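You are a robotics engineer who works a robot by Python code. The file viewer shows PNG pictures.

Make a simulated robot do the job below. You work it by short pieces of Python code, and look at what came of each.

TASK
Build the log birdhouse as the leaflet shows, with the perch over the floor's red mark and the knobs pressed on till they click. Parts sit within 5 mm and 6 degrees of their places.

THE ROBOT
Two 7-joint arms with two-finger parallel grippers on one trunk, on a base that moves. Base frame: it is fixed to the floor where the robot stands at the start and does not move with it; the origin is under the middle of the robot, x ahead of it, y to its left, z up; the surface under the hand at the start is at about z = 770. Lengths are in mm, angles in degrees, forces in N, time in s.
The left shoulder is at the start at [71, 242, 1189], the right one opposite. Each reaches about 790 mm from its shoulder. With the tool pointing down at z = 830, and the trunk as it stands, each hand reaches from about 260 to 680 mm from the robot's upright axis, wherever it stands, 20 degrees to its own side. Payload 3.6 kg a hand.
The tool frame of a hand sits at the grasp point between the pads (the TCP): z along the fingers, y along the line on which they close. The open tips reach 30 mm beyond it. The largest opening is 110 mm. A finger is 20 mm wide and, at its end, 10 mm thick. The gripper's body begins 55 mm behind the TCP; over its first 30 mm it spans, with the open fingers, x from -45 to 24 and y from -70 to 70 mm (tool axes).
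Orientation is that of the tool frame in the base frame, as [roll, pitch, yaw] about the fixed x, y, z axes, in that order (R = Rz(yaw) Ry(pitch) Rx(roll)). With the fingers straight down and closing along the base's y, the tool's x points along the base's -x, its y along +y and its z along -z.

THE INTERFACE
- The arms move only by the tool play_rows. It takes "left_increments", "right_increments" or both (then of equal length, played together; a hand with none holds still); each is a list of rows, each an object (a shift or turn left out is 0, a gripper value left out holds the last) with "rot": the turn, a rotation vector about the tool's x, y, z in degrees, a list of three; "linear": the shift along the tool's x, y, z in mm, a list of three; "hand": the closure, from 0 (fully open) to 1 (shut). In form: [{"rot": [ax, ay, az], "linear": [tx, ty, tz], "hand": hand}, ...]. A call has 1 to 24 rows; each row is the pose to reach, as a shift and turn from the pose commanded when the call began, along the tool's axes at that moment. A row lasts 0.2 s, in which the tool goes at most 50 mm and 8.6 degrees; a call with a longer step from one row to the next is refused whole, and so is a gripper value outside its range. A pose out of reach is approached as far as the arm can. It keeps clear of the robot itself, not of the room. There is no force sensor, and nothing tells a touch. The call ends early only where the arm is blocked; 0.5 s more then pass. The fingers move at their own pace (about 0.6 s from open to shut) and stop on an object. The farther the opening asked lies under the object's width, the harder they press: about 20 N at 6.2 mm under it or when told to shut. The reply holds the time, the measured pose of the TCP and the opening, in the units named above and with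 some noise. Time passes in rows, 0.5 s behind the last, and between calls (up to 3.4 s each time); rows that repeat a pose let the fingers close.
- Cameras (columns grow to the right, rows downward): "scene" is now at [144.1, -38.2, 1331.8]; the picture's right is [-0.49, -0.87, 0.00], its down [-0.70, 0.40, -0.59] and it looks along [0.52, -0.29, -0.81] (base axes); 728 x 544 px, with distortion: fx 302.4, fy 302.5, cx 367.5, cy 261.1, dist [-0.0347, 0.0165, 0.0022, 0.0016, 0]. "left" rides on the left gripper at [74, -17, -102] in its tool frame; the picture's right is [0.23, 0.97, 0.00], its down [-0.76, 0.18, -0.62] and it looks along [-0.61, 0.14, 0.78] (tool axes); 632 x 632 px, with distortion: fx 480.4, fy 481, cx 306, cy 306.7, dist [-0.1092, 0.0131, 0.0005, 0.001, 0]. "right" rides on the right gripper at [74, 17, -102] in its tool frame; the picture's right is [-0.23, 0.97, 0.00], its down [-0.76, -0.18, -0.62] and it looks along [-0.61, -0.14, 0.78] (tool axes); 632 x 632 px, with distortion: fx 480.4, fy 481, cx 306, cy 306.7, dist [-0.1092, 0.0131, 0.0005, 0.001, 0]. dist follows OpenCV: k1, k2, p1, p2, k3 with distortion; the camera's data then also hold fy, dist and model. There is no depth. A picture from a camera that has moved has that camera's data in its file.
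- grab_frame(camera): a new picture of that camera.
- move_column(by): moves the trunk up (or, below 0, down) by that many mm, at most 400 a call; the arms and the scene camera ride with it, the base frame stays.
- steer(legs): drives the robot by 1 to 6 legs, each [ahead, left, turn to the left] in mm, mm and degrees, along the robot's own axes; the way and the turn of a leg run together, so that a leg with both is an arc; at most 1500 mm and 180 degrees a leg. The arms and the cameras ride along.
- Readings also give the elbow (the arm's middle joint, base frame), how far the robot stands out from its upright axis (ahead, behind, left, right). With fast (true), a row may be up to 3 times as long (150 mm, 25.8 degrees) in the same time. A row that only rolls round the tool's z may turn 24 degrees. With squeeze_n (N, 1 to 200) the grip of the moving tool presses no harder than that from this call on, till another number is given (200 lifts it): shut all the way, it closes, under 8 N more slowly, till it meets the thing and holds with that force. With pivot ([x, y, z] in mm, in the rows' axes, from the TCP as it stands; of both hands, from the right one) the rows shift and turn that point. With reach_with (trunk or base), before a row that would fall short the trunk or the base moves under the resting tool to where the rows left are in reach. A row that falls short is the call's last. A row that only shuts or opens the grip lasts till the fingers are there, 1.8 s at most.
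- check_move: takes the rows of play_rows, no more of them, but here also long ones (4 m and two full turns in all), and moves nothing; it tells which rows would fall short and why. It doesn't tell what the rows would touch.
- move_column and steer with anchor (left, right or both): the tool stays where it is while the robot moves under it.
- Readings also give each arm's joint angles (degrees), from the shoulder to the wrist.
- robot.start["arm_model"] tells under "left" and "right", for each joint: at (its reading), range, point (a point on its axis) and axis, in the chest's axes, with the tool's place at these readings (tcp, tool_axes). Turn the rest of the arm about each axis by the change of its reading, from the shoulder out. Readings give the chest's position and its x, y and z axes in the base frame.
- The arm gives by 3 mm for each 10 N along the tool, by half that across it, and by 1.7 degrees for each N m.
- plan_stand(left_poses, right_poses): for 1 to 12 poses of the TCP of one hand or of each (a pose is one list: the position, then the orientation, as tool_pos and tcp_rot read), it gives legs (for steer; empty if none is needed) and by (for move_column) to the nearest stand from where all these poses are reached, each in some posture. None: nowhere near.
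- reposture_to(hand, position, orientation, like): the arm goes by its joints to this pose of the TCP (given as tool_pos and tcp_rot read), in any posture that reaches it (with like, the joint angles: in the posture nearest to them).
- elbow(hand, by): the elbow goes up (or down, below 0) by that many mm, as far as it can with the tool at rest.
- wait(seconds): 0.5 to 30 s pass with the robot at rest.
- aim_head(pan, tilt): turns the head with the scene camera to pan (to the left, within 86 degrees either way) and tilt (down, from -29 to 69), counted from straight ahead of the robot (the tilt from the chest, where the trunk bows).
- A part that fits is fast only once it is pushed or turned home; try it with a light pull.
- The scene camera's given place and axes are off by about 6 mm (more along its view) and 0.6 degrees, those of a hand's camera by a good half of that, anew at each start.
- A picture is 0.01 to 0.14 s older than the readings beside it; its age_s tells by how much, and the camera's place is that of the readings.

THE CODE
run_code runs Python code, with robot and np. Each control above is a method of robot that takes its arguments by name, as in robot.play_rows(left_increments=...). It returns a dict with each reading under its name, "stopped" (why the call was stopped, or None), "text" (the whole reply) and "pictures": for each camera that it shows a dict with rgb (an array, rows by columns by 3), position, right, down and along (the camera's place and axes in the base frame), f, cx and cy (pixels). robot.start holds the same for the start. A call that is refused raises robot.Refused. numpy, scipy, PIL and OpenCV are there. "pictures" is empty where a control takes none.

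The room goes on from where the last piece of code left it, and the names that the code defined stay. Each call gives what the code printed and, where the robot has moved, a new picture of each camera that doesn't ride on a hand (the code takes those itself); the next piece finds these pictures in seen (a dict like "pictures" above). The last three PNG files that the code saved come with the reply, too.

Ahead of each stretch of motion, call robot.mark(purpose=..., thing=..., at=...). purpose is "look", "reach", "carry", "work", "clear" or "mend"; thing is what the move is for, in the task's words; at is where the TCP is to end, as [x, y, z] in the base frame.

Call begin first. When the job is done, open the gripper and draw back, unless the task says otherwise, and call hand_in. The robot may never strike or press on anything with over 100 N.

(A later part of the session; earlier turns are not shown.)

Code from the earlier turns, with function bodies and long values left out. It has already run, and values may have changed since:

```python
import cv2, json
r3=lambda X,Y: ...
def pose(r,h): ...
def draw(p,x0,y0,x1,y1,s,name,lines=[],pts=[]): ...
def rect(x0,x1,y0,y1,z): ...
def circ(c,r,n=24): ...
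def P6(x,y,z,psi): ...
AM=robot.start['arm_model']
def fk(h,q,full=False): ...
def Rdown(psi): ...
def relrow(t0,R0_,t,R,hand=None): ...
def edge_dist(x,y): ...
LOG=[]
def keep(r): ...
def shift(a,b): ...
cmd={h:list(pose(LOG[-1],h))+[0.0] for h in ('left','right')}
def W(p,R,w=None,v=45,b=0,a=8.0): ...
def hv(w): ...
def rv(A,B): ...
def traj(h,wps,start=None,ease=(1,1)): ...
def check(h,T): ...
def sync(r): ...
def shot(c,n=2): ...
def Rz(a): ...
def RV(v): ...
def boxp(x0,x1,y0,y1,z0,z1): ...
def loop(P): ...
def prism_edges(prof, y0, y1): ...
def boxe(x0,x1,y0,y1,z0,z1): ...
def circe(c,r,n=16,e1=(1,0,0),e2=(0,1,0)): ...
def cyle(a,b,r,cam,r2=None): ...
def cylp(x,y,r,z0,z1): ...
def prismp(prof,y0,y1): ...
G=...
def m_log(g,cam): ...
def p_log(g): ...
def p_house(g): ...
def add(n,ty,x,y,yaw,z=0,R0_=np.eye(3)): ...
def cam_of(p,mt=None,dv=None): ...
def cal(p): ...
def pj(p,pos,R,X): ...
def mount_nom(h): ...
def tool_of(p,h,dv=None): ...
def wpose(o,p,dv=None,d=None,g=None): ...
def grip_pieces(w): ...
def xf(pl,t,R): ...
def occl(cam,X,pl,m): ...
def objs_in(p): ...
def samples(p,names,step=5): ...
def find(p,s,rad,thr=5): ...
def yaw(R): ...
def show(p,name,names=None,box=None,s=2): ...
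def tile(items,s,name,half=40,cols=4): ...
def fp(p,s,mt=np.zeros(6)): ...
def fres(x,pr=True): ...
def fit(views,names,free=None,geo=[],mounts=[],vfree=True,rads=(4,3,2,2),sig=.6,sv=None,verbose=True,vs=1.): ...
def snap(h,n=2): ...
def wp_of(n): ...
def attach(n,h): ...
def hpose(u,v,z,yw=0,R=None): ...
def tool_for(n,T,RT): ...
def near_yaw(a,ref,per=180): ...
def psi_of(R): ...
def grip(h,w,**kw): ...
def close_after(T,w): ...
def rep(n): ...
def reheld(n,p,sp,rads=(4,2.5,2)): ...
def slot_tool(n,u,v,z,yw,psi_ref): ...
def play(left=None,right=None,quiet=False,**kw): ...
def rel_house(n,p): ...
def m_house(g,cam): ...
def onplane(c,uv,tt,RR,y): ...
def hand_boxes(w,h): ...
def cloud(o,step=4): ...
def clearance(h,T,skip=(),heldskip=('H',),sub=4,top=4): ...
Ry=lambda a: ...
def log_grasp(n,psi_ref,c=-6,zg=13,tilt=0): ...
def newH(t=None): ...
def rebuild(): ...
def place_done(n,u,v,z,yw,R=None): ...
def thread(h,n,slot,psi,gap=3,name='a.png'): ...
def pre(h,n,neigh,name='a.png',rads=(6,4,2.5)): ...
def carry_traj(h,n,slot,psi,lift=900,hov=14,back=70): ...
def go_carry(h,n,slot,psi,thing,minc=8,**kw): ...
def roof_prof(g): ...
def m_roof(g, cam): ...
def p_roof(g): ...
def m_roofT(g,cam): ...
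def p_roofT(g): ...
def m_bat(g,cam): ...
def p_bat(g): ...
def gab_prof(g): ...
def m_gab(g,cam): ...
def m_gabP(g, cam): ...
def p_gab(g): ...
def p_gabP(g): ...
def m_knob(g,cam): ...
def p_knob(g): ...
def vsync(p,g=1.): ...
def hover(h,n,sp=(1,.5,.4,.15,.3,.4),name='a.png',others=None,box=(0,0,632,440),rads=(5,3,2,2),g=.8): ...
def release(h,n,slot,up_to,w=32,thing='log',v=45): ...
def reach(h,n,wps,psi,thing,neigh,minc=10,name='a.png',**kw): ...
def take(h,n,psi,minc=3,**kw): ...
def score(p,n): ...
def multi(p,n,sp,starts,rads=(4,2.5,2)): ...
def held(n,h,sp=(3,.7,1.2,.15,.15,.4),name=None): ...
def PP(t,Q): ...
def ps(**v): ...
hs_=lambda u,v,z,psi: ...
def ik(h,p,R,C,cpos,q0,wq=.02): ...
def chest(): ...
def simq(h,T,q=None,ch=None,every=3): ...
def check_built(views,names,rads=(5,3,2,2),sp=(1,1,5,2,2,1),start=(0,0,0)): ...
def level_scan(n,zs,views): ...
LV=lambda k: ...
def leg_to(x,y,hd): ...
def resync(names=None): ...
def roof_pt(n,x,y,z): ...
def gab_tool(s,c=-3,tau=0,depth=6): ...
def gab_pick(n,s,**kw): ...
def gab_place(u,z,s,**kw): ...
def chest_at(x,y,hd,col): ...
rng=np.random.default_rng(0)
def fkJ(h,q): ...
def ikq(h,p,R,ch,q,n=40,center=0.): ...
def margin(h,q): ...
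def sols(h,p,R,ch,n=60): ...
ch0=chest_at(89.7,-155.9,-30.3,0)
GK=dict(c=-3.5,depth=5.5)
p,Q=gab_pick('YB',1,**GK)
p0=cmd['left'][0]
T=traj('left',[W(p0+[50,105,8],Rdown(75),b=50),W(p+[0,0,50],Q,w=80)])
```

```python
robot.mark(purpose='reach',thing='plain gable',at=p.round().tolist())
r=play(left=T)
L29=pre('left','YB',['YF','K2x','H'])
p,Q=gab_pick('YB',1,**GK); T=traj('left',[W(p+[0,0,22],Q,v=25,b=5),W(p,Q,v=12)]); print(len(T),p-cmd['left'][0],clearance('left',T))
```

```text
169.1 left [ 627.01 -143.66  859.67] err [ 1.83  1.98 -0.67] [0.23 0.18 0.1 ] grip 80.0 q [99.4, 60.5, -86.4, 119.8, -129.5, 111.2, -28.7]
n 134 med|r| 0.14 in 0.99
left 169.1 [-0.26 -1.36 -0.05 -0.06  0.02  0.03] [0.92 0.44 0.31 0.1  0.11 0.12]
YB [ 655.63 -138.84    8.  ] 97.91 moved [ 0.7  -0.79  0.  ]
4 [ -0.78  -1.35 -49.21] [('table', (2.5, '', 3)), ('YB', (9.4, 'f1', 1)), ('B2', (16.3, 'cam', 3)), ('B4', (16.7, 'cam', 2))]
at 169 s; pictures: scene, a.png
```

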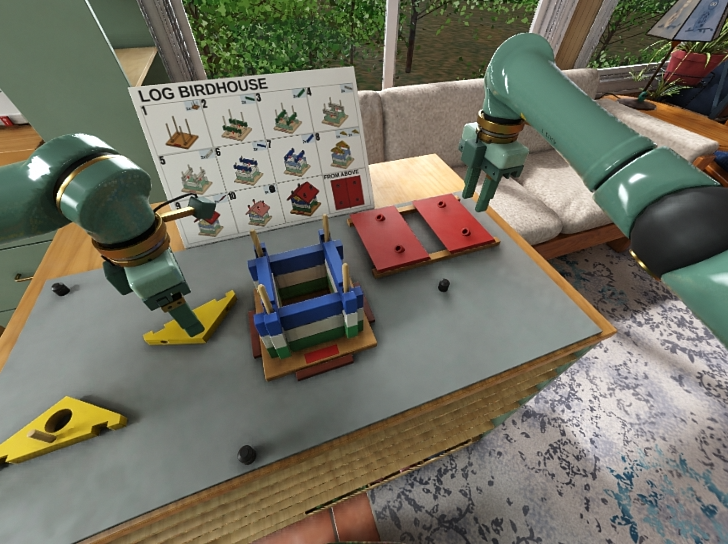

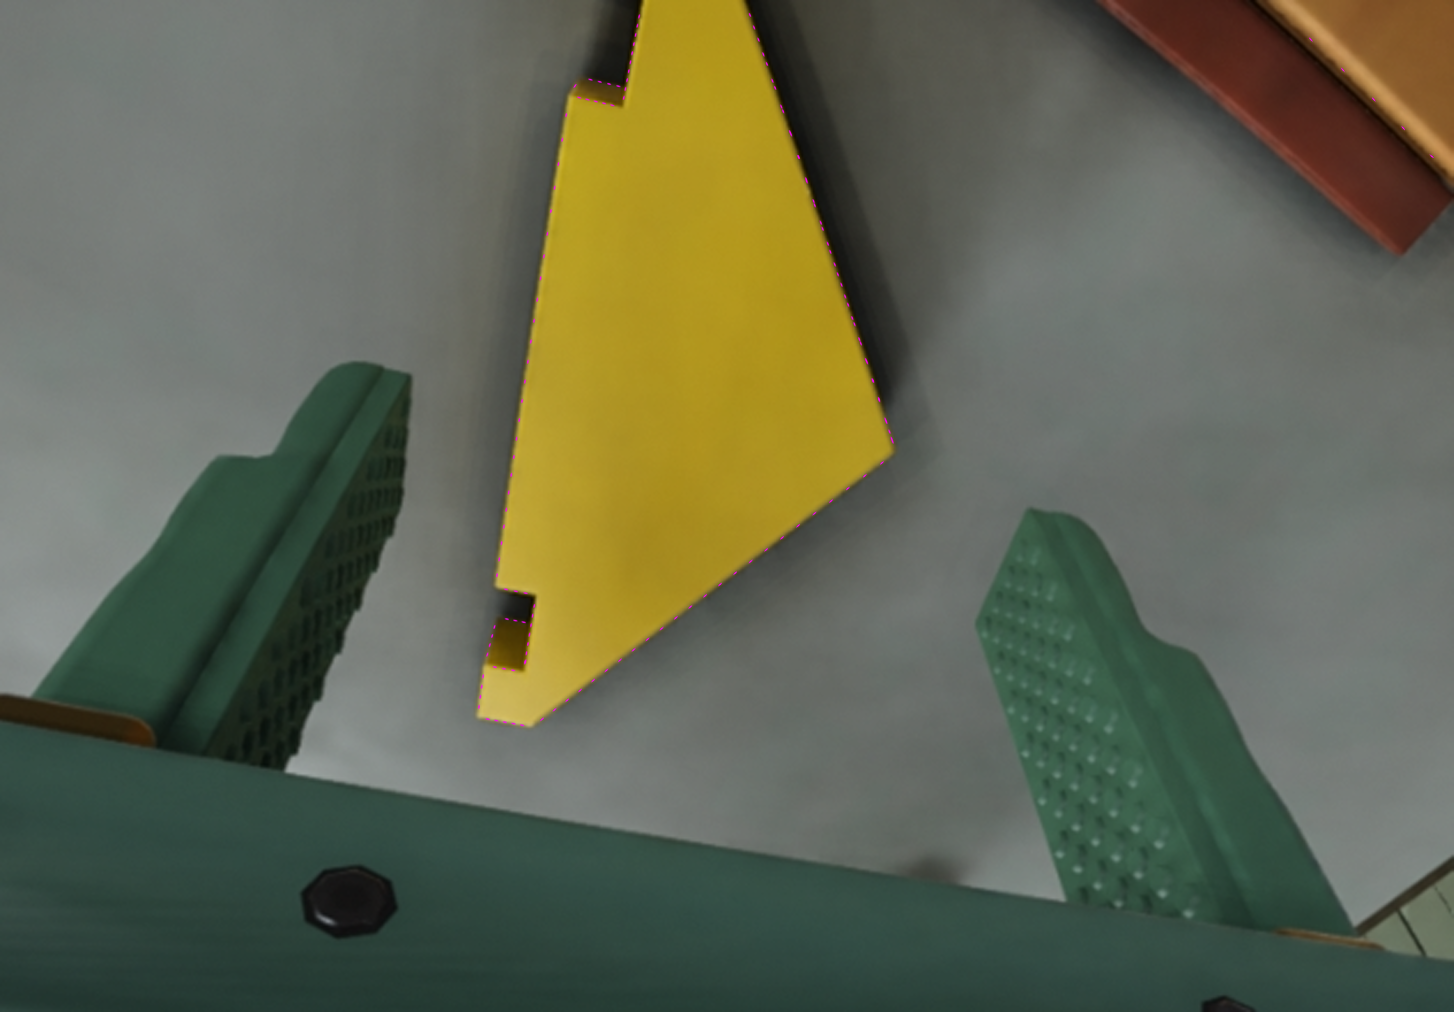

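```python
r=play(left=close_after(T,48))
L30=held('YB','left',sp=(3,1.5,1.2,.2,.2,.6),name='a.png')
```

```text
170.7 left [ 625.52 -143.49  811.59] err [-0.37  3.01  1.25] [-0.12 -0.36 -0.  ] grip 60.3 q [92.9, 60.1, -87.9, 119.1, -133.0, 104.2, -25.1]
scores [0.9, 0.9, 0.69, 0.52, 0.49, 0.31, 0.31]
YB in hand [ -2.84 -30.54  25.55] [  89.93    0.06 -179.81] sd [0.18 0.07 0.3  0.19 0.18 0.1 ]
at 171 s; pictures: scene, a.png
```

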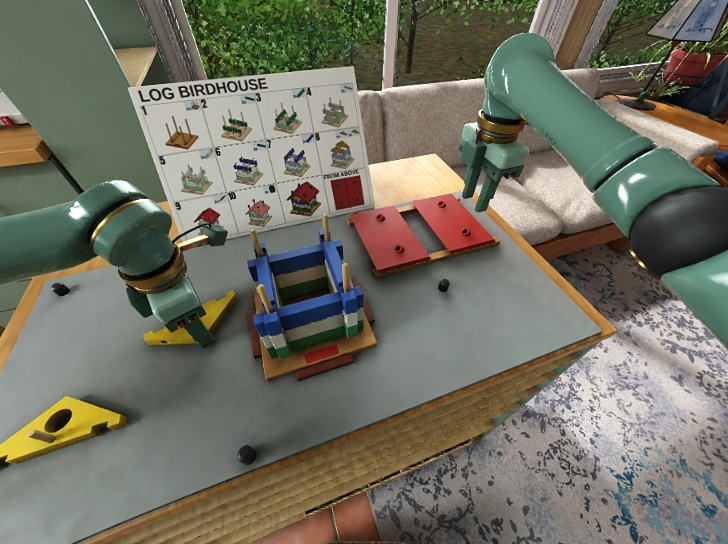

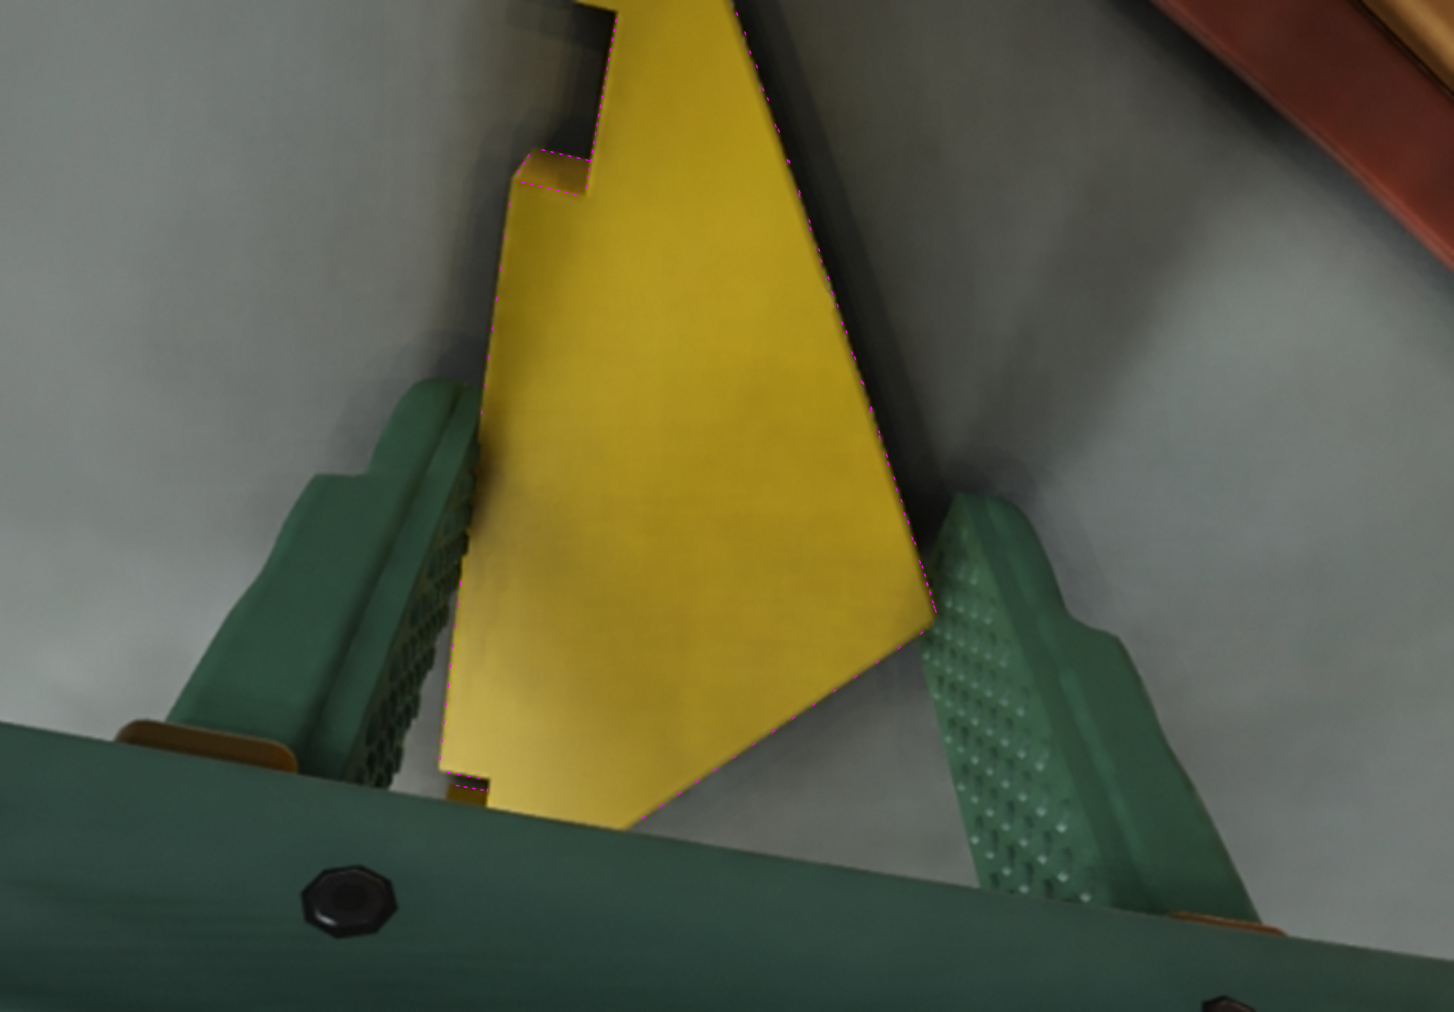

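```python
def obj_tool(n,u,v,z,yw,R=None): return tool_for(n,*hpose(u,v,z,yw,R))
t,Qp=obj_tool('YB',50,0,138,-90)
robot.mark(purpose='carry',thing='plain gable',at=t.round().tolist())
r=keep(robot.move_column(by=120)); print(r['text'])
for h in cmd:
    p_=snap(h); vsync(p_); print(h,cmd[h][0])
def jpath(h,q1,n=30,q0=None,ch=None):
    q0=np.array(LOG[-1][h+'_joint angles']) if q0 is None else q0; C,cp_=ch or chest(); out=[];el=[]
    for f in np.linspace(0,1,n+1)[1:]:
        P,A,J,pt=fkJ(h,q0+(q1-q0)*f); out.append((C@P+cp_,C@A,cmd[h][2])); el.append(C@pt[3]+cp_)
    return out,np.array(el)
th_,Qh=obj_tool('YB',50,0,G['dz']+30,-90)
for q,el in sols('left',th_,Qh,chest(),40)[:5]: print('   ',q.round(),'m',round(margin('left',q)),'elbow',el.round())
```

```text
time: 172.8
left_tool_pos: [624.9, -145.4, 928.9]
left_tcp_rot: [-180.0, -0.2, -82.1]
left_grip_width: 60.3
left_joint angles: [83.2, 54.0, -84.3, 107.5, -134.0, 105.9, -31.8]
left_elbow: [564.8, 115.0, 1142.3]
right_tool_pos: [569.4, -660.3, 1030.1]
right_tcp_rot: [-178.0, -0.8, -100.4]
right_grip_width: 33.6
right_joint angles: [94.1, 0.3, -30.9, 13.8, 71.8, -118.4, -63.4]
right_elbow: [306.1, -546.3, 1197.0]
trunk travel left (down, up): [-307.0, 456.0]
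robot x, y, heading: [89.8, -156.0, -30.3]
stands out: [728.0, 326.0, 565.0, 300.0]
chest position: [133.8, -161.1, 1196.0]
chest axes: [[0.8529, -0.505, -0.1327], [0.5074, 0.8615, -0.017], [0.1229, -0.0529, 0.991]]
head pan, tilt: [0.0, 47.9]
left [ 625.69 -145.18  929.99]
right [ 567.71 -658.95 1030.6 ]
    [ 39.  16. -66. 112.  87. 116. 123.] m 32 elbow [449.  -2. 933.]
    [ 24.   7. -50. 112. -37. -93.   0.] m 30 elbow [371. -10. 895.]
    [ 110.   -4. -142.  112.   95. -155.  127.] m 5 elbow [ 518. -153. 1234.]
    [ 108.   -1. -139.  112.  134.  161.  166.] m 3 elbow [ 528. -142. 1222.]
    [ 114.  -10. -146.  112.  158.  145. -170.] m 1 elbow [ 497. -172. 1253.]
at 173 s; pictures: scene
```

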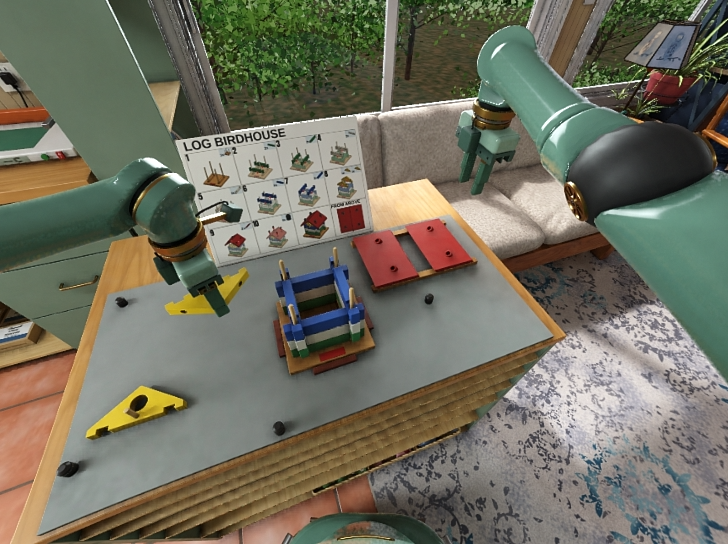

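```python
def eval_swing(h,t,Q,seed):
    q,e,el=ikq(h,t,Q,chest(),seed); T,els=jpath(h,q); a=cmd[h][0]; d=(t-a)/np.linalg.norm(t-a)
    dev=max(np.linalg.norm((p-a)-d*np.clip((p-a)@d,0,np.linalg.norm(t-a))) for p,_,_ in T)
    print(q.round(),round(e,1),'elbow',el.round(),'min elbow z',els[:,2].min().round(),'dev',round(dev),'minz',round(min(p[2] for p,_,_ in T)),clearance(h,T,heldskip=(),sub=1))
    return q,T
for zz in (14,30):
    th_,Qh=obj_tool('YB',50,0,G['dz']+zz,-90)
    for seed in([55,19,-86,110,8,-135,48],[40,16,-68,110,-18,-114,24]):
        q,T=eval_swing('left',th_,Qh,np.array(seed,float))
for p_,R_,_ in T[::3]: print(p_.round(),R_[:,2],R_[:,1])
```

```text
[  55.   20.  -85.  110.    9. -136.   47.] 0.2 elbow [506. -10. 985.] min elbow z 985.0 dev 140 minz 921 [('H', (-8.0, '*YB0', 8)), ('B4', (-7.9, '*YB0', 4)), ('B3', (-3.7, '*YB2', 8)), ('W4', (-2.7, '*YB0', 5))]
[  39.   16.  -68.  110.  -17. -115.   23.] 0.2 elbow [448.   2. 932.] min elbow z 932.0 dev 154 minz 918 [('B4', (-7.9, '*YB0', 3)), ('H', (-7.8, '*YB0', 7)), ('B3', (-6.9, '*YB0', 8)), ('W4', (-3.4, '*YB0', 5))]
[  56.   20.  -84.  112.   10. -137.   45.] 0.0 elbow [509. -12. 989.] min elbow z 989.0 dev 140 minz 922 [('B4', (-8.0, '*YB0', 3)), ('H', (-7.9, '*YB0', 7)), ('W4', (-1.9, '*YB2', 5)), ('B3', (-1.4, '*YB2', 8))]
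[  40.   16.  -67.  112.  -16. -116.   20.] 0.0 elbow [451.  -2. 934.] min elbow z 934.0 dev 155 minz 919 [('H', (-8.0, '*YB0', 8)), ('B4', (-8.0, '*YB0', 3)), ('B3', (-4.0, '*YB0', 8)), ('W4', (-3.7, '*YB2', 5))]
[ 615. -172.  924.] [-0.02 -0.1  -0.99] [-1.   -0.09  0.03]
[ 575. -249.  921.] [-0.13 -0.4  -0.91] [-0.99  0.03  0.12]
[ 532. -318.  942.] [-0.25 -0.67 -0.7 ] [-0.97  0.11  0.23]
[ 498. -372.  982.] [-0.3  -0.86 -0.41] [-0.92  0.15  0.36]
[ 486. -407. 1029.] [-0.24 -0.97 -0.08] [-0.85  0.17  0.5 ]
[ 496. -422. 1070.] [-0.05 -0.98  0.2 ] [-0.74  0.18  0.65]
[ 524. -419. 1092.] [ 0.22 -0.9   0.37] [-0.6   0.17  0.78]
[ 556. -401. 1088.] [ 0.52 -0.76  0.39] [-0.44  0.16  0.89]
[ 579. -372. 1063.] [ 0.78 -0.56  0.29] [-0.27  0.12  0.96]
[ 586. -337. 1027.] [ 0.93 -0.34  0.12] [-0.1   0.06  0.99]
at 173 s; pictures: none, as the robot has not moved
```

```python
save=[np.copy(x) for x in cmd['left']]; q_now=np.array(LOG[-1]['left_joint angles'])
for dz,dy in((100,20),(115,30),(130,30)):
    ps_=save[0]+[0,dy,dz]; qs=q_now.copy()
    for f in np.linspace(0,1,6)[1:]: qs,e,el=ikq('left',save[0]+(ps_-save[0])*f,save[1],chest(),qs)
    for zz in(25,45):
        th_,Qh=obj_tool('YB',50,0,G['dz']+zz,-90); q,e,el=ikq('left',th_,Qh,chest(),np.array([55,19,-86,110,8,-135,48.]))
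        cmd['left'][0]=ps_; T,els=jpath('left',q,q0=qs); d=(th_-ps_)/np.linalg.norm(th_-ps_)
        dev=max(np.linalg.norm((p-ps_)-d*np.clip((p-ps_)@d,0,np.linalg.norm(th_-ps_))) for p,_,_ in T)
        print(dz,zz,qs.round(),q.round(),'dev',round(dev),clearance('left',T,heldskip=(),sub=1,top=2),'to right hand',round(min(np.linalg.norm(p-cmd['right'][0]) for p,_,_ in T)))
cmd['left'][0]=save[0].copy()
```

```text
100 25 [  96.   58.  -83.  111. -129.  119.  -39.] [  56.   20.  -84.  111.   10. -137.   46.] dev 163 [('H', (13.8, 'body', 27)), ('B4', (24.9, '*YB2', 6))] to right hand 255
100 45 [  96.   58.  -83.  111. -129.  119.  -39.] [  57.   20.  -82.  114.   11. -138.   43.] dev 162 [('H', (19.4, 'body', 29)), ('B4', (28.9, '*YB2', 6))] to right hand 263
115 25 [  99.   60.  -83.  111. -129.  122.  -41.] [  56.   20.  -84.  111.   10. -137.   46.] dev 165 [('H', (14.3, 'body', 27)), ('B4', (33.2, '*YB2', 6))] to right hand 258
115 45 [  99.   60.  -83.  111. -129.  122.  -41.] [  57.   20.  -82.  114.   11. -138.   43.] dev 163 [('H', (19.4, 'body', 29)), ('B4', (34.7, '*YB2', 6))] to right hand 266
130 25 [ 101.   59.  -83.  111. -128.  124.  -43.] [  56.   20.  -84.  111.   10. -137.   46.] dev 170 [('H', (13.8, 'body', 27)), ('B4', (38.2, '*YB2', 6))] to right hand 258
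130 45 [ 101.   59.  -83.  111. -128.  124.  -43.] [  57.   20.  -82.  114.   11. -138.   43.] dev 168 [('H', (19.4, 'body', 29)), ('B4', (42.4, '*YB2', 6))] to right hand 267
at 173 s; pictures: none, as the robot has not moved
```

```python
r=play(left=traj('left',[W(save[0]+[0,30,115],save[1])],ease=(1,0)))
th_,Qh=obj_tool('YB',50,0,G['dz']+62,-90)
q,T=eval_swing('left',th_,Qh,np.array([57,20,-82,114,11,-138,43.]))
assert clearance('left',T,heldskip=(),sub=1)[0][1][0]>25
def repost(h,t,Q,q):
    r=keep(robot.reposture_to(hand=h,position=[float(x) for x in t],orientation=PP(t,Q)[3:],like=[float(x) for x in q])); print(r['text']); cmd[h][0],cmd[h][1]=t.copy(),Q.copy(); return r
r=repost('left',th_,Qh,q)
L31=snap('left'); print(tool_of(L31,'left')[0]-th_); show(L31,'a.png',box=(0,0,632,440),s=2.3)
```

```text
174.0 left [ 622.72 -114.72 1046.57] err [-2.97  0.46  1.58] [ 0.05 -0.17  0.06] grip 60.3 q [98.5, 59.5, -82.0, 111.9, -129.1, 122.1, -41.1]
[  57.   20.  -80.  115.   13. -139.   41.] 0.2 elbow [512. -16. 997.] min elbow z 997.0 dev 164 minz 1030 [('H', (32.1, '*YB2', 6)), ('B4', (41.9, '*YB2', 6)), ('B3', (52.5, '*YB2', 8)), ('B2', (55.8, '*YB2', 6))]
Traceback (most recent call last):
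  File "code81", line 8, in <module>
    r=repost('left',th_,Qh,q)
  File "code81", line 7, in repost
    r=keep(robot.reposture_to(hand=h,position=[float(x) for x in t],orientation=PP(t,Q)[3:],like=[float(x) for x in q])); print(r['text']); cmd[h][0],cmd[h][1]=t.copy(),Q.copy(); return r
           ~~~~~~~~~~~~~~~~~~^^^^^^^^^^^^^^^^^^^^^^^^^^^^^^^^^^^^^^^^^^^^^^^^^^^^^^^^^^^^^^^^^^^^^^^^^^^^^^^^^^^^^^^^^^
Refused: it found no way there; nothing moved
at 174 s; pictures: scene
```

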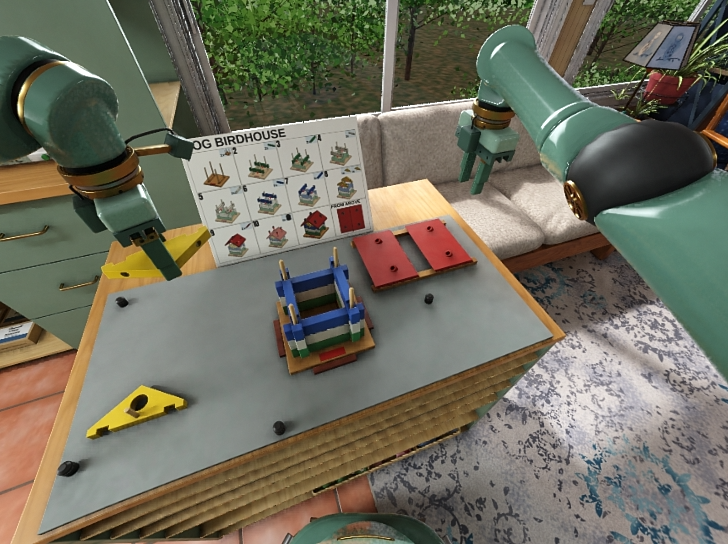

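```python
q0=np.array(LOG[-1]['left_joint angles']); Tj,els=jpath('left',q,n=40); a=cmd['left'][0]
for i in (39,35,31,27,25):
    b=Tj[i][0]; sy=max(np.linalg.norm(Tj[k][0]-(a+(b-a)*(k+1)/(i+1))) for k in range(i+1)); d=(b-a)/np.linalg.norm(b-a)
    dv=max(np.linalg.norm((p-a)-d*np.clip((p-a)@d,0,np.linalg.norm(b-a))) for p,_,_ in Tj[:i+1])
    print(i,b.round(),(q0+(q-q0)*(i+1)/40).round(),'sync dev',round(sy),'seg dev',round(dv),Tj[i][1][:,2])
t_low,_=obj_tool('YB',50,0,138,-90)
print(check('left',Tj[1::2]+[(t_low,Qh,0)]))
print(check('left',Tj[1:14:2]))
```

```text
39 [ 580. -311. 1036.] [  57.   20.  -80.  115.   13. -139.   41.] sync dev 238 seg dev 164 [ 0.98 -0.18  0.  ]
35 [ 597. -344. 1064.] [  61.   24.  -81.  115.   -2. -113.   33.] sync dev 213 seg dev 134 [ 0.91 -0.39  0.1 ]
31 [ 596. -378. 1104.] [ 66.  28. -81. 114. -16. -87.  25.] sync dev 179 seg dev 99 [ 0.75 -0.62  0.24]
27 [ 574. -403. 1140.] [ 70.  32. -81. 114. -30. -61.  17.] sync dev 140 seg dev 85 [ 0.48 -0.81  0.35]
25 [ 557. -410. 1151.] [ 72.  34. -81. 114. -37. -48.  13.] sync dev 122 seg dev 80 [ 0.32 -0.88  0.36]
every row is in reach
every row is in reach
at 174 s; pictures: scene
```

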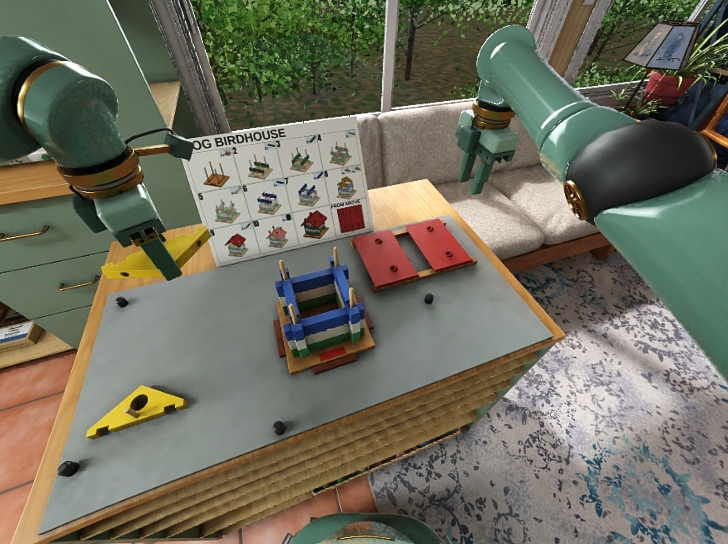

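```python
for i in (31,27):
    try:
        r=repost('left',Tj[i][0],Tj[i][1],q0+(q-q0)*(i+1)/40); break
    except robot.Refused as e: print(i,e)
p_=snap('left'); print(tool_of(p_,'left')[0]-cmd['left'][0]); vsync(p_)
th_,Qh=obj_tool('YB',50,0,G['dz']+12,-90)
T=traj('left',[W(th_+[0,-8,75],Qh,b=40),W(th_,Qh,v=25)]); print(len(T),check('left',T+[(t_low,Qh,0)]),clearance('left',T,heldskip=())); simq('left',T,every=4)
```

```text
31 it found no way there; nothing moved
27 it found no way there; nothing moved
[-2.97  0.46  1.58]
24 left hand would fall short: row 13, 14, 15, 16, 17, 18, 19, 20, 21, 22, 23, 24 (row 13: joint 5 at its end (1 is at the shoulder); short by 21.0 mm and 17.0 degrees; another posture of the arm reaches the last pose; with reach_with the robot looks for a place from which the rows are in reach) [('H', (11.5, 'cam', 23)), ('B4', (27.8, 'body', 23)), ('B3', (28.1, 'body', 23)), ('B1', (43.8, 'body', 23))]
3 [ 616. -149. 1049.] [  85.   64.  -67.  118. -122.  101.  -10.] 0.0 elbow [ 545.  190. 1161.]
7 [ 608. -188. 1052.] [  69.   67.  -57.  129. -129.   75.   31.] 0.0 elbow [ 527.  211. 1133.]
11 [ 600. -226. 1055.] [  60.   64.  -57.  137. -162.   66.   77.] 8.1 elbow [ 525.  199. 1100.]
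15 [ 591. -265. 1057.] [   3.  -21.    5.  133. -162.   55.    2.] 55.6 elbow [216. -62. 899.]
19 [ 583. -303. 1055.] [  -2.  -21.   -8.  121. -162.   12.   33.] 71.1 elbow [194. -56. 902.]
23 [ 580. -311.  986.] [  4. -18. -26. 109. -71. -51. -21.] 0.0 elbow [220. -63. 898.]
at 174 s; pictures: scene
```

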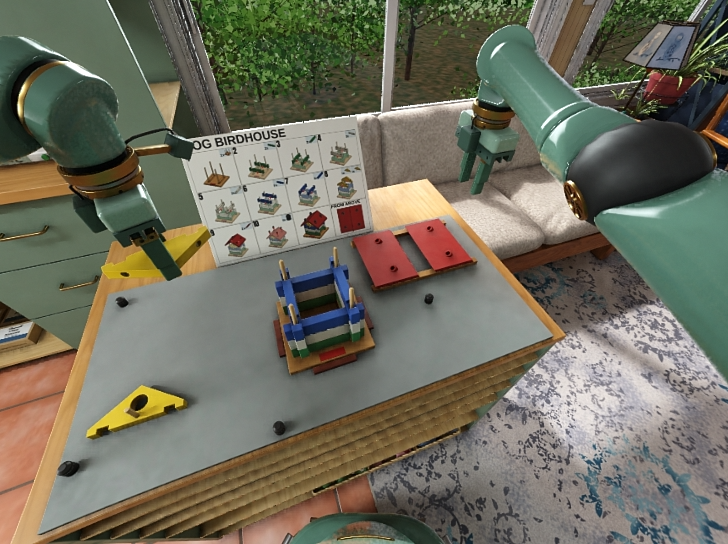

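```python
Tj,els=jpath('left',q,n=60)
Tr=traj('left',[W(p,R,v=48,a=8.4) for p,R,_ in Tj[2::3]]); print(len(Tr))
def chk(h,T): return robot.check_move(**{h+'_increments':[relrow(cmd[h][0],cmd[h][1],p,R) for p,R,g in T]})['text']
print(chk('left',Tr[:24]))
base=Tj[3::4]
th_,Qh=obj_tool('YB',50,0,G['dz']+62,-90)
for sg in(1,-1):
    print(sg,chk('left',base+[(th_,Qh@RV([0,0,sg*a]),0) for a in(25,50,75,100,125,150,175)])[:260])
for k,(p_,R_,_) in enumerate(Tr): print(k,p_.round(),R_[:,2],end=' | ')
```

```text
27
every row is in reach
1 every row is in reach
-1 left hand would fall short: row 16, 17 (row 16: joint 6, 7 at its end (1 is at the shoulder); short by 3.0 mm and 36.0 degrees; another posture of the arm reaches the last pose; with reach_with the robot looks for a place from which the rows are in reach)
0 [ 619. -132. 1043.] [-0.   -0.06 -1.  ] | 1 [ 610. -165. 1036.] [-0.03 -0.18 -0.98] | 2 [ 597. -199. 1031.] [-0.07 -0.31 -0.95] | 3 [ 582. -232. 1030.] [-0.12 -0.43 -0.9 ] | 4 [ 566. -261. 1034.] [-0.17 -0.54 -0.83] | 5 [ 550. -288. 1041.] [-0.22 -0.63 -0.74] | 6 [ 536. -313. 1050.] [-0.27 -0.72 -0.64] | 7 [ 523. -334. 1062.] [-0.3  -0.79 -0.53] | 8 [ 513. -353. 1075.] [-0.32 -0.85 -0.41] | 9 [ 506. -368. 1090.] [-0.32 -0.9  -0.29] | 10 [ 502. -382. 1104.] [-0.3  -0.94 -0.17] | 11 [ 502. -392. 1117.] [-0.26 -0.96 -0.06] | 12 [ 505. -401. 1129.] [-0.21 -0.98  0.04] | 13 [ 510. -407. 1140.] [-0.14 -0.98  0.14] | 14 [ 518. -411. 1147.] [-0.05 -0.97  0.22] | 15 [ 528. -413. 1152.] [ 0.05 -0.96  0.28] | 16 [ 539. -414. 1155.] [ 0.15 -0.93  0.33] | 17 [ 551. -411. 1152.] [ 0.26 -0.9   0.35] | 18 [ 563. -407. 1147.] [ 0.38 -0.85  0.36] | 19 [ 575. -401. 1138.] [ 0.5  -0.8   0.34] | 20 [ 585. -393. 1126.] [ 0.61 -0.73  0.31] | 21 [ 593. -382. 1111.] [ 0.71 -0.65  0.26] |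 22 [ 598. -370. 1093.] [ 0.8  -0.56  0.21] | 23 [ 599. -355. 1075.] [ 0.87 -0.46  0.14] | 24 [ 595. -338. 1058.] [ 0.93 -0.35  0.08] | 25 [ 586. -320. 1043.] [ 0.97 -0.24  0.02] | 26 [ 580. -311. 1036.] [ 0.98 -0.18  0.  ] |
at 174 s; pictures: scene
```

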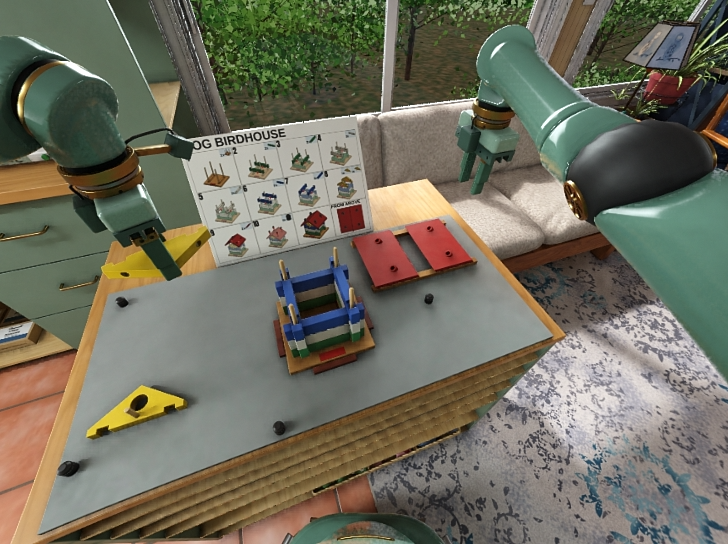

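```python
th_,Qh=obj_tool('YB',50,0,G['dz']+70,-90)
q0=np.array(LOG[-1]['left_joint angles'])
qe,e,el=ikq('left',th_,Qh,chest(),np.array([32,12,-58,114,-26,-105,12.])); print(qe.round(),e,el.round())
qlow,e,el=ikq('left',t_low,Qh,chest(),qe); print(qlow.round(),e,el.round())
Tj,els=jpath('left',qe,n=40); print(clearance('left',Tj,heldskip=(),sub=1))
for i in range(1,40,3): print(i,Tj[i][0].round(),(q0+(qe-q0)*(i+1)/40).round(),Tj[i][1][:,2])
```

```text
[  35.   10.  -56.  116.  -23. -108.    5.] 0.0026851409926972702 [421. -17. 921.]
[  30.   13.  -61.  104.  -31. -102.   19.] 0.0005584139909988362 [405.  10. 908.]
[('H', (22.1, '*YB2', 12)), ('B4', (37.1, '*YB2', 8)), ('B3', (44.6, '*YB2', 11)), ('B2', (48.2, '*YB2', 9))]
1 [ 614. -154. 1036.] [  95.   57.  -81.  112. -124.  111.  -39.] [-0.01 -0.13 -0.99]
4 [ 591. -215. 1025.] [  91.   53.  -79.  112. -116.   93.  -35.] [-0.07 -0.34 -0.94]
7 [ 558. -274. 1025.] [  86.   50.  -77.  113. -108.   76.  -32.] [-0.17 -0.54 -0.83]
10 [ 522. -325. 1040.] [  81.   46.  -75.  113. -100.   59.  -28.] [-0.28 -0.71 -0.64]
13 [ 492. -366. 1066.] [ 76.  42. -73. 113. -92.  41. -25.] [-0.35 -0.85 -0.4 ]
16 [ 472. -395. 1099.] [ 71.  39. -71. 114. -84.  24. -22.] [-0.35 -0.93 -0.13]
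19 [ 468. -413. 1133.] [ 67.  35. -69. 114. -76.   7. -18.] [-0.28 -0.95  0.13]
22 [ 479. -419. 1160.] [ 62.  31. -67. 114. -68. -10. -15.] [-0.11 -0.93  0.35]
25 [ 503. -416. 1173.] [ 57.  28. -65. 114. -60. -28. -11.] [ 0.12 -0.86  0.49]
28 [ 532. -404. 1170.] [ 52.  24. -63. 115. -52. -45.  -8.] [ 0.37 -0.76  0.53]
31 [ 559. -385. 1149.] [ 48.  20. -61. 115. -44. -62.  -4.] [ 0.62 -0.63  0.47]
34 [ 578. -361. 1114.] [ 43.  17. -60. 115. -36. -80.  -1.] [ 0.82 -0.47  0.32]
37 [ 584. -332. 1072.] [ 38.  13. -58. 116. -28. -97.   2.] [ 0.94 -0.3   0.13]
at 174 s; pictures: none, as the robot has not moved
```

```python
import inspect
ps_=snap('scene'); show(ps_,'a.png',s=1.8)
pl_=snap('left'); show(pl_,'b.png',s=1.5)
pr_=snap('right'); show(pr_,'c.png',s=1.5)
print(LOG[-1])
```

```text
{'stopped': None, 'time': 174.0, 'left_tool_pos': [623.2, -113.7, 1047.8], 'left_tcp_rot': [-179.9, -0.2, -82.1], 'left_grip_width': 60.3, 'left_joint angles': [98.5, 59.5, -82.0, 111.9, -129.1, 122.1, -41.1], 'left_elbow': [557.5, 140.0, 1195.4], 'right_tool_pos': [570.0, -658.2, 1031.0], 'right_tcp_rot': [-178.0, -0.9, -100.4], 'right_grip_width': 33.6, 'right_joint angles': [94.3, 0.2, -31.1, 13.3, 71.8, -118.0, -63.6], 'right_elbow': [302.1, -546.9, 1197.6], "left joints allow a turn about the tool's z of": [130.0, -240.0], 'trunk travel left (down, up)': [-307.0, 456.0], 'robot x, y, heading': [89.7, -155.9, -30.3], 'stands out': [727.0, 326.0, 585.0, 300.0], 'chest position': [132.3, -160.0, 1196.9], 'chest axes': [[0.853, -0.505, -0.1317], [0.5074, 0.8615, -0.017], [0.122, -0.0524, 0.9911]], 'head pan, tilt': [0.0, 47.9]}
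at 174 s; pictures: a.png, b.png, c.png
```

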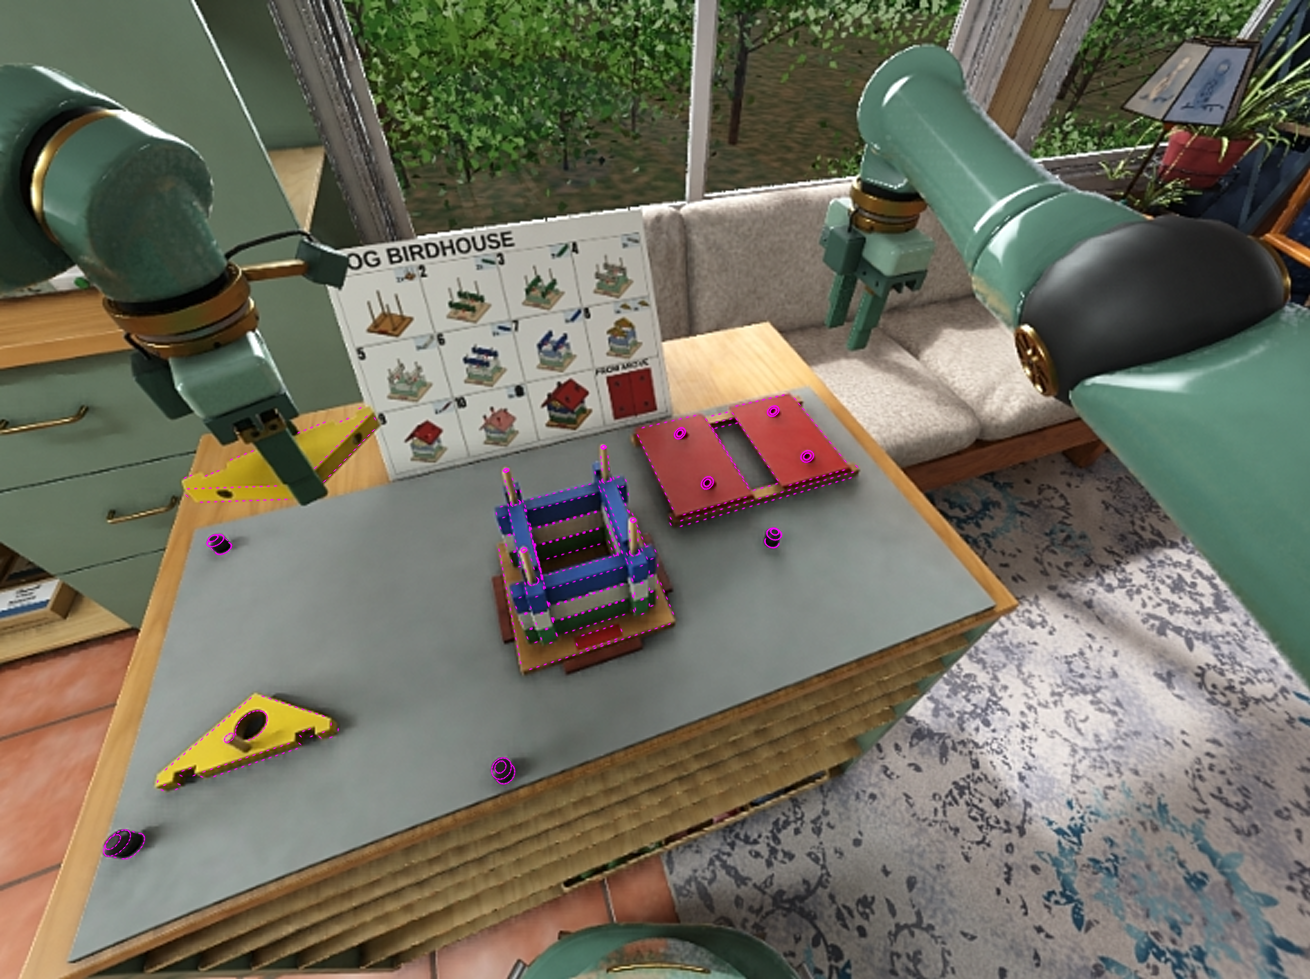

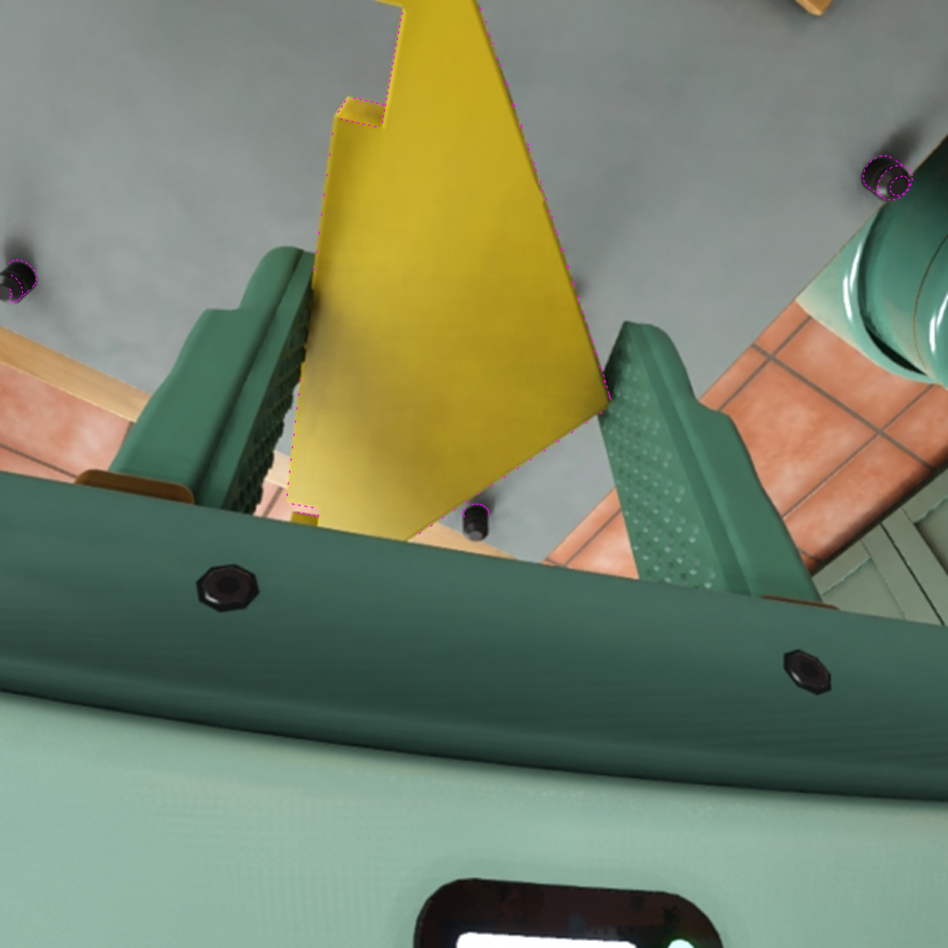

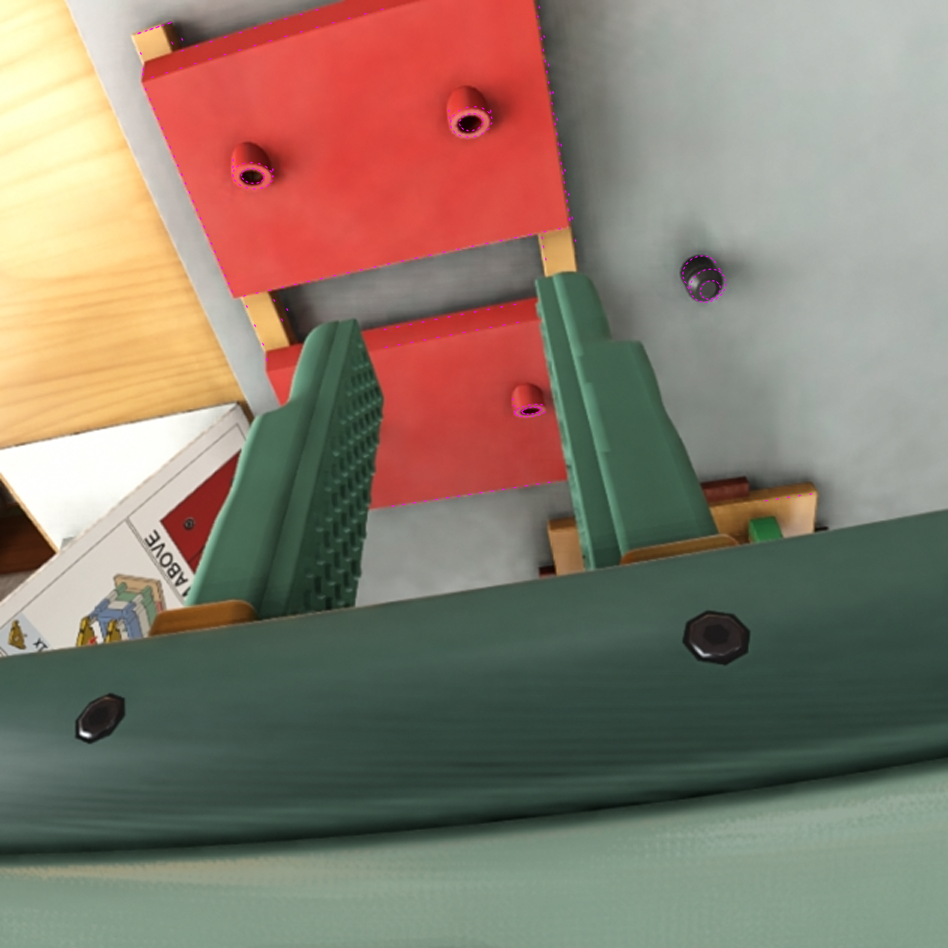

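```python
np.set_printoptions(precision=1,suppress=True,linewidth=170)
print(AM['left']['range']); print(AM['right']['range'])
q0=np.array(LOG[-1]['left_joint angles'])
Tj,els=jpath('left',qe,40)
for i,(p,R,g) in enumerate(Tj):
    if i%2==1: print(i,p,'z',np.round(R[:,2],2)*100,'y',np.round(R[:,1],2)*100,(q0+(qe-q0)*(i+1)/40).round(),els[i].round())
print(clearance('left',Tj,heldskip=(),sub=1))
np.set_printoptions(precision=2,suppress=True,linewidth=170)
print(th_,Qh)
```

```text
[[-66.0, 170.0], [-23.0, 147.0], [-147.0, 147.0], [2.0, 144.0], [-164.0, 164.0], [-164.0, 164.0], [-172.0, 172.0]]
[[-66.0, 170.0], [-23.0, 147.0], [-147.0, 147.0], [2.0, 144.0], [-164.0, 164.0], [-164.0, 164.0], [-172.0, 172.0]]
1 [ 613.8 -154.1 1036.1] z [ -1. -13. -99.] y [-100.   -2.    1.] [  95.   57.  -81.  112. -124.  111.  -39.] [ 564.  152. 1183.]
3 [ 599.6 -194.7 1027.4] z [ -4. -27. -96.] y [-100.    7.    2.] [  92.   55.  -79.  112. -118.   99.  -37.] [ 568.  140. 1172.]
5 [ 580.4 -235.  1023.5] z [-10. -40. -91.] y [-99.  15.   4.] [  89.   52.  -78.  112. -113.   88.  -34.] [ 571.  128. 1160.]
7 [ 557.9 -273.5 1025.4] z [-17. -54. -83.] y [-98.  21.   6.] [  86.   50.  -77.  113. -108.   76.  -32.] [ 572.  116. 1147.]
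9 [ 534.1 -308.8 1033.4] z [-24. -66. -71.] y [-96.  26.   9.] [  83.   47.  -76.  113. -102.   64.  -30.] [ 573.  104. 1134.]
11 [ 511.2 -339.9 1047.1] z [-31. -76. -57.] y [-95.  29.  12.] [ 79.  45. -74. 113. -97.  53. -27.] [ 572.   92. 1119.]
13 [ 491.6 -366.1 1065.7] z [-35. -85. -40.] y [-94.  31.  17.] [ 76.  42. -73. 113. -92.  41. -25.] [ 570.   81. 1104.]
15 [ 477.1 -387.  1087.6] z [-36. -90. -22.] y [-92.  31.  22.] [ 73.  40. -72. 113. -87.  30. -23.] [ 566.   71. 1089.]
17 [ 469.  -402.5 1110.9] z [-34. -94.  -4.] y [-91.  31.  29.] [ 70.  37. -70. 114. -81.  18. -20.] [ 561.   60. 1073.]
19 [ 467.9 -412.9 1133.2] z [-28. -95.  13.] y [-88.  31.  36.] [ 67.  35. -69. 114. -76.   7. -18.] [ 555.   51. 1057.]
21 [ 473.9 -418.3 1152.3] z [-17. -94.  29.] y [-85.  29.  45.] [ 63.  33. -68. 114. -71.  -5. -16.] [ 547.   42. 1041.]
23 [ 485.9 -419.1 1166.3] z [ -4. -91.  41.] y [-80.  28.  53.] [ 60.  30. -67. 114. -65. -16. -14.] [ 538.   33. 1026.]
25 [ 502.6 -415.9 1173.5] z [ 12. -86.  49.] y [-74.  25.  62.] [ 57.  28. -65. 114. -60. -28. -11.] [ 528.   25. 1010.]
27 [ 521.7 -408.9 1173. ] z [ 29. -80.  53.] y [-66.  23.  71.] [ 54.  25. -64. 115. -55. -39.  -9.] [516.  17. 995.]
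29 [ 541.2 -398.6 1164.5] z [ 46. -72.  52.] y [-58.  20.  79.] [ 51.  23. -63. 115. -49. -51.  -7.] [503.  11. 981.]
31 [ 558.9 -385.4 1148.8] z [ 62. -63.  47.] y [-47.  17.  86.] [ 48.  20. -61. 115. -44. -62.  -4.] [489.   4. 967.]
33 [ 572.7 -369.7 1126.9] z [ 76. -53.  38.] y [-36.  14.  92.] [ 44.  18. -60. 115. -39. -74.  -2.] [473.  -2. 954.]
35 [ 581.3 -351.8 1100.7] z [ 87. -42.  26.] y [-25.  10.  96.] [ 41.  15. -59. 115. -33. -85.   0.] [457.  -7. 942.]
37 [ 583.8 -332.2 1072.4] z [ 94. -30.  13.] y [-12.   5.  99.] [ 38.  13. -58. 116. -28. -97.   2.] [439. -12. 931.]
39 [ 580.2 -311.3 1044.1] z [ 98. -18.   0.] y [ -0.   0. 100.] [  35.   10.  -56.  116.  -23. -108.    5.] [421. -17. 921.]
[('H', (22.1, '*YB2', 12)), ('B4', (37.1, '*YB2', 8)), ('B3', (44.6, '*YB2', 11)), ('B2', (48.2, '*YB2', 9))]
[ 580.23 -311.28 1044.14] [[ 0.18 -0.    0.98]
 [ 0.98  0.   -0.18]
 [-0.    1.    0.  ]]
at 174 s; pictures: none, as the robot has not moved
```

```python
def lift(i): return np.array([0,0,14*min(1,(i+1)/7)])
wps=[W(Tj[i][0]+lift(i),Tj[i][1],v=36,b=15,a=7.5) for i in (3,7,11)]+[W(Tj[15][0]+lift(15),Tj[15][1],v=36,a=7.5)]
T=traj('left',wps); print(len(T),clearance('left',T,heldskip=())); print(chk('left',T))
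simq('left',T)
```

```text
13 [('H', (29.9, '*YB2', 6)), ('B4', (47.7, '*YB0', 6)), ('B3', (54.9, '*YB2', 9)), ('B2', (58.2, '*YB2', 7))]
every row is in reach
2 [ 602. -185. 1037.] [  89.   55.  -74.  112. -123.  106.  -39.] 0.0 elbow [ 567.  140. 1165.]
5 [ 561. -267. 1039.] [  78.   48.  -64.  113. -115.   88.  -35.] 0.0 elbow [ 569.  110. 1123.]
8 [ 516. -333. 1059.] [  67.   40.  -55.  113. -110.   72.  -31.] 0.0 elbow [ 560.   80. 1074.]
11 [ 482. -380. 1095.] [  57.   32.  -48.  114. -107.   56.  -25.] 0.0 elbow [ 537.   50. 1024.]
12 [ 477. -387. 1102.] [  56.   30.  -47.  114. -107.   54.  -25.] 0.0 elbow [ 532.   44. 1015.]
at 174 s; pictures: scene
```

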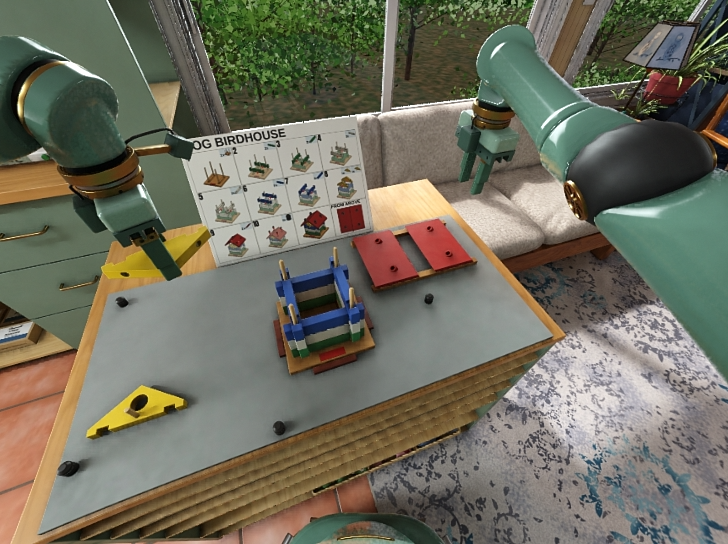

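```python
robot.mark(purpose='carry',thing='plain gable',at=[580,-311,945])
r=play(left=T)
print(r['text'])
```

```text
176.9 left [ 477.6  -386.01 1101.72] err [0.54 0.98 0.09] [ 0.34 -0.24  0.13] grip 60.3 q [58.2, 32.3, -50.2, 114.4, -104.9, 50.2, -22.7]
time: 176.9
left_tool_pos: [476.7, -387.4, 1101.9]
left_tcp_rot: [136.5, -71.5, -66.6]
left_grip_width: 60.3
left_joint angles: [58.2, 32.3, -50.2, 114.4, -104.9, 50.2, -22.7]
left_elbow: [539.4, 30.8, 1029.1]
right_tool_pos: [570.3, -658.2, 1031.3]
right_tcp_rot: [-177.9, -1.0, -100.3]
right_grip_width: 33.6
right_joint angles: [94.4, 0.1, -31.1, 13.3, 71.8, -118.0, -63.6]
right_elbow: [303.5, -544.5, 1196.2]
left joints allow a turn about the tool's z of: [150.0, -240.0]
trunk travel left (down, up): [-307.0, 456.0]
robot x, y, heading: [89.7, -155.9, -30.3]
stands out: [727.0, 326.0, 481.0, 300.0]
chest position: [132.4, -160.2, 1196.9]
chest axes: [[0.853, -0.5049, -0.1318], [0.5074, 0.8616, -0.0168], [0.122, -0.0526, 0.9911]]
head pan, tilt: [0.0, 47.9]
at 177 s; pictures: scene
```

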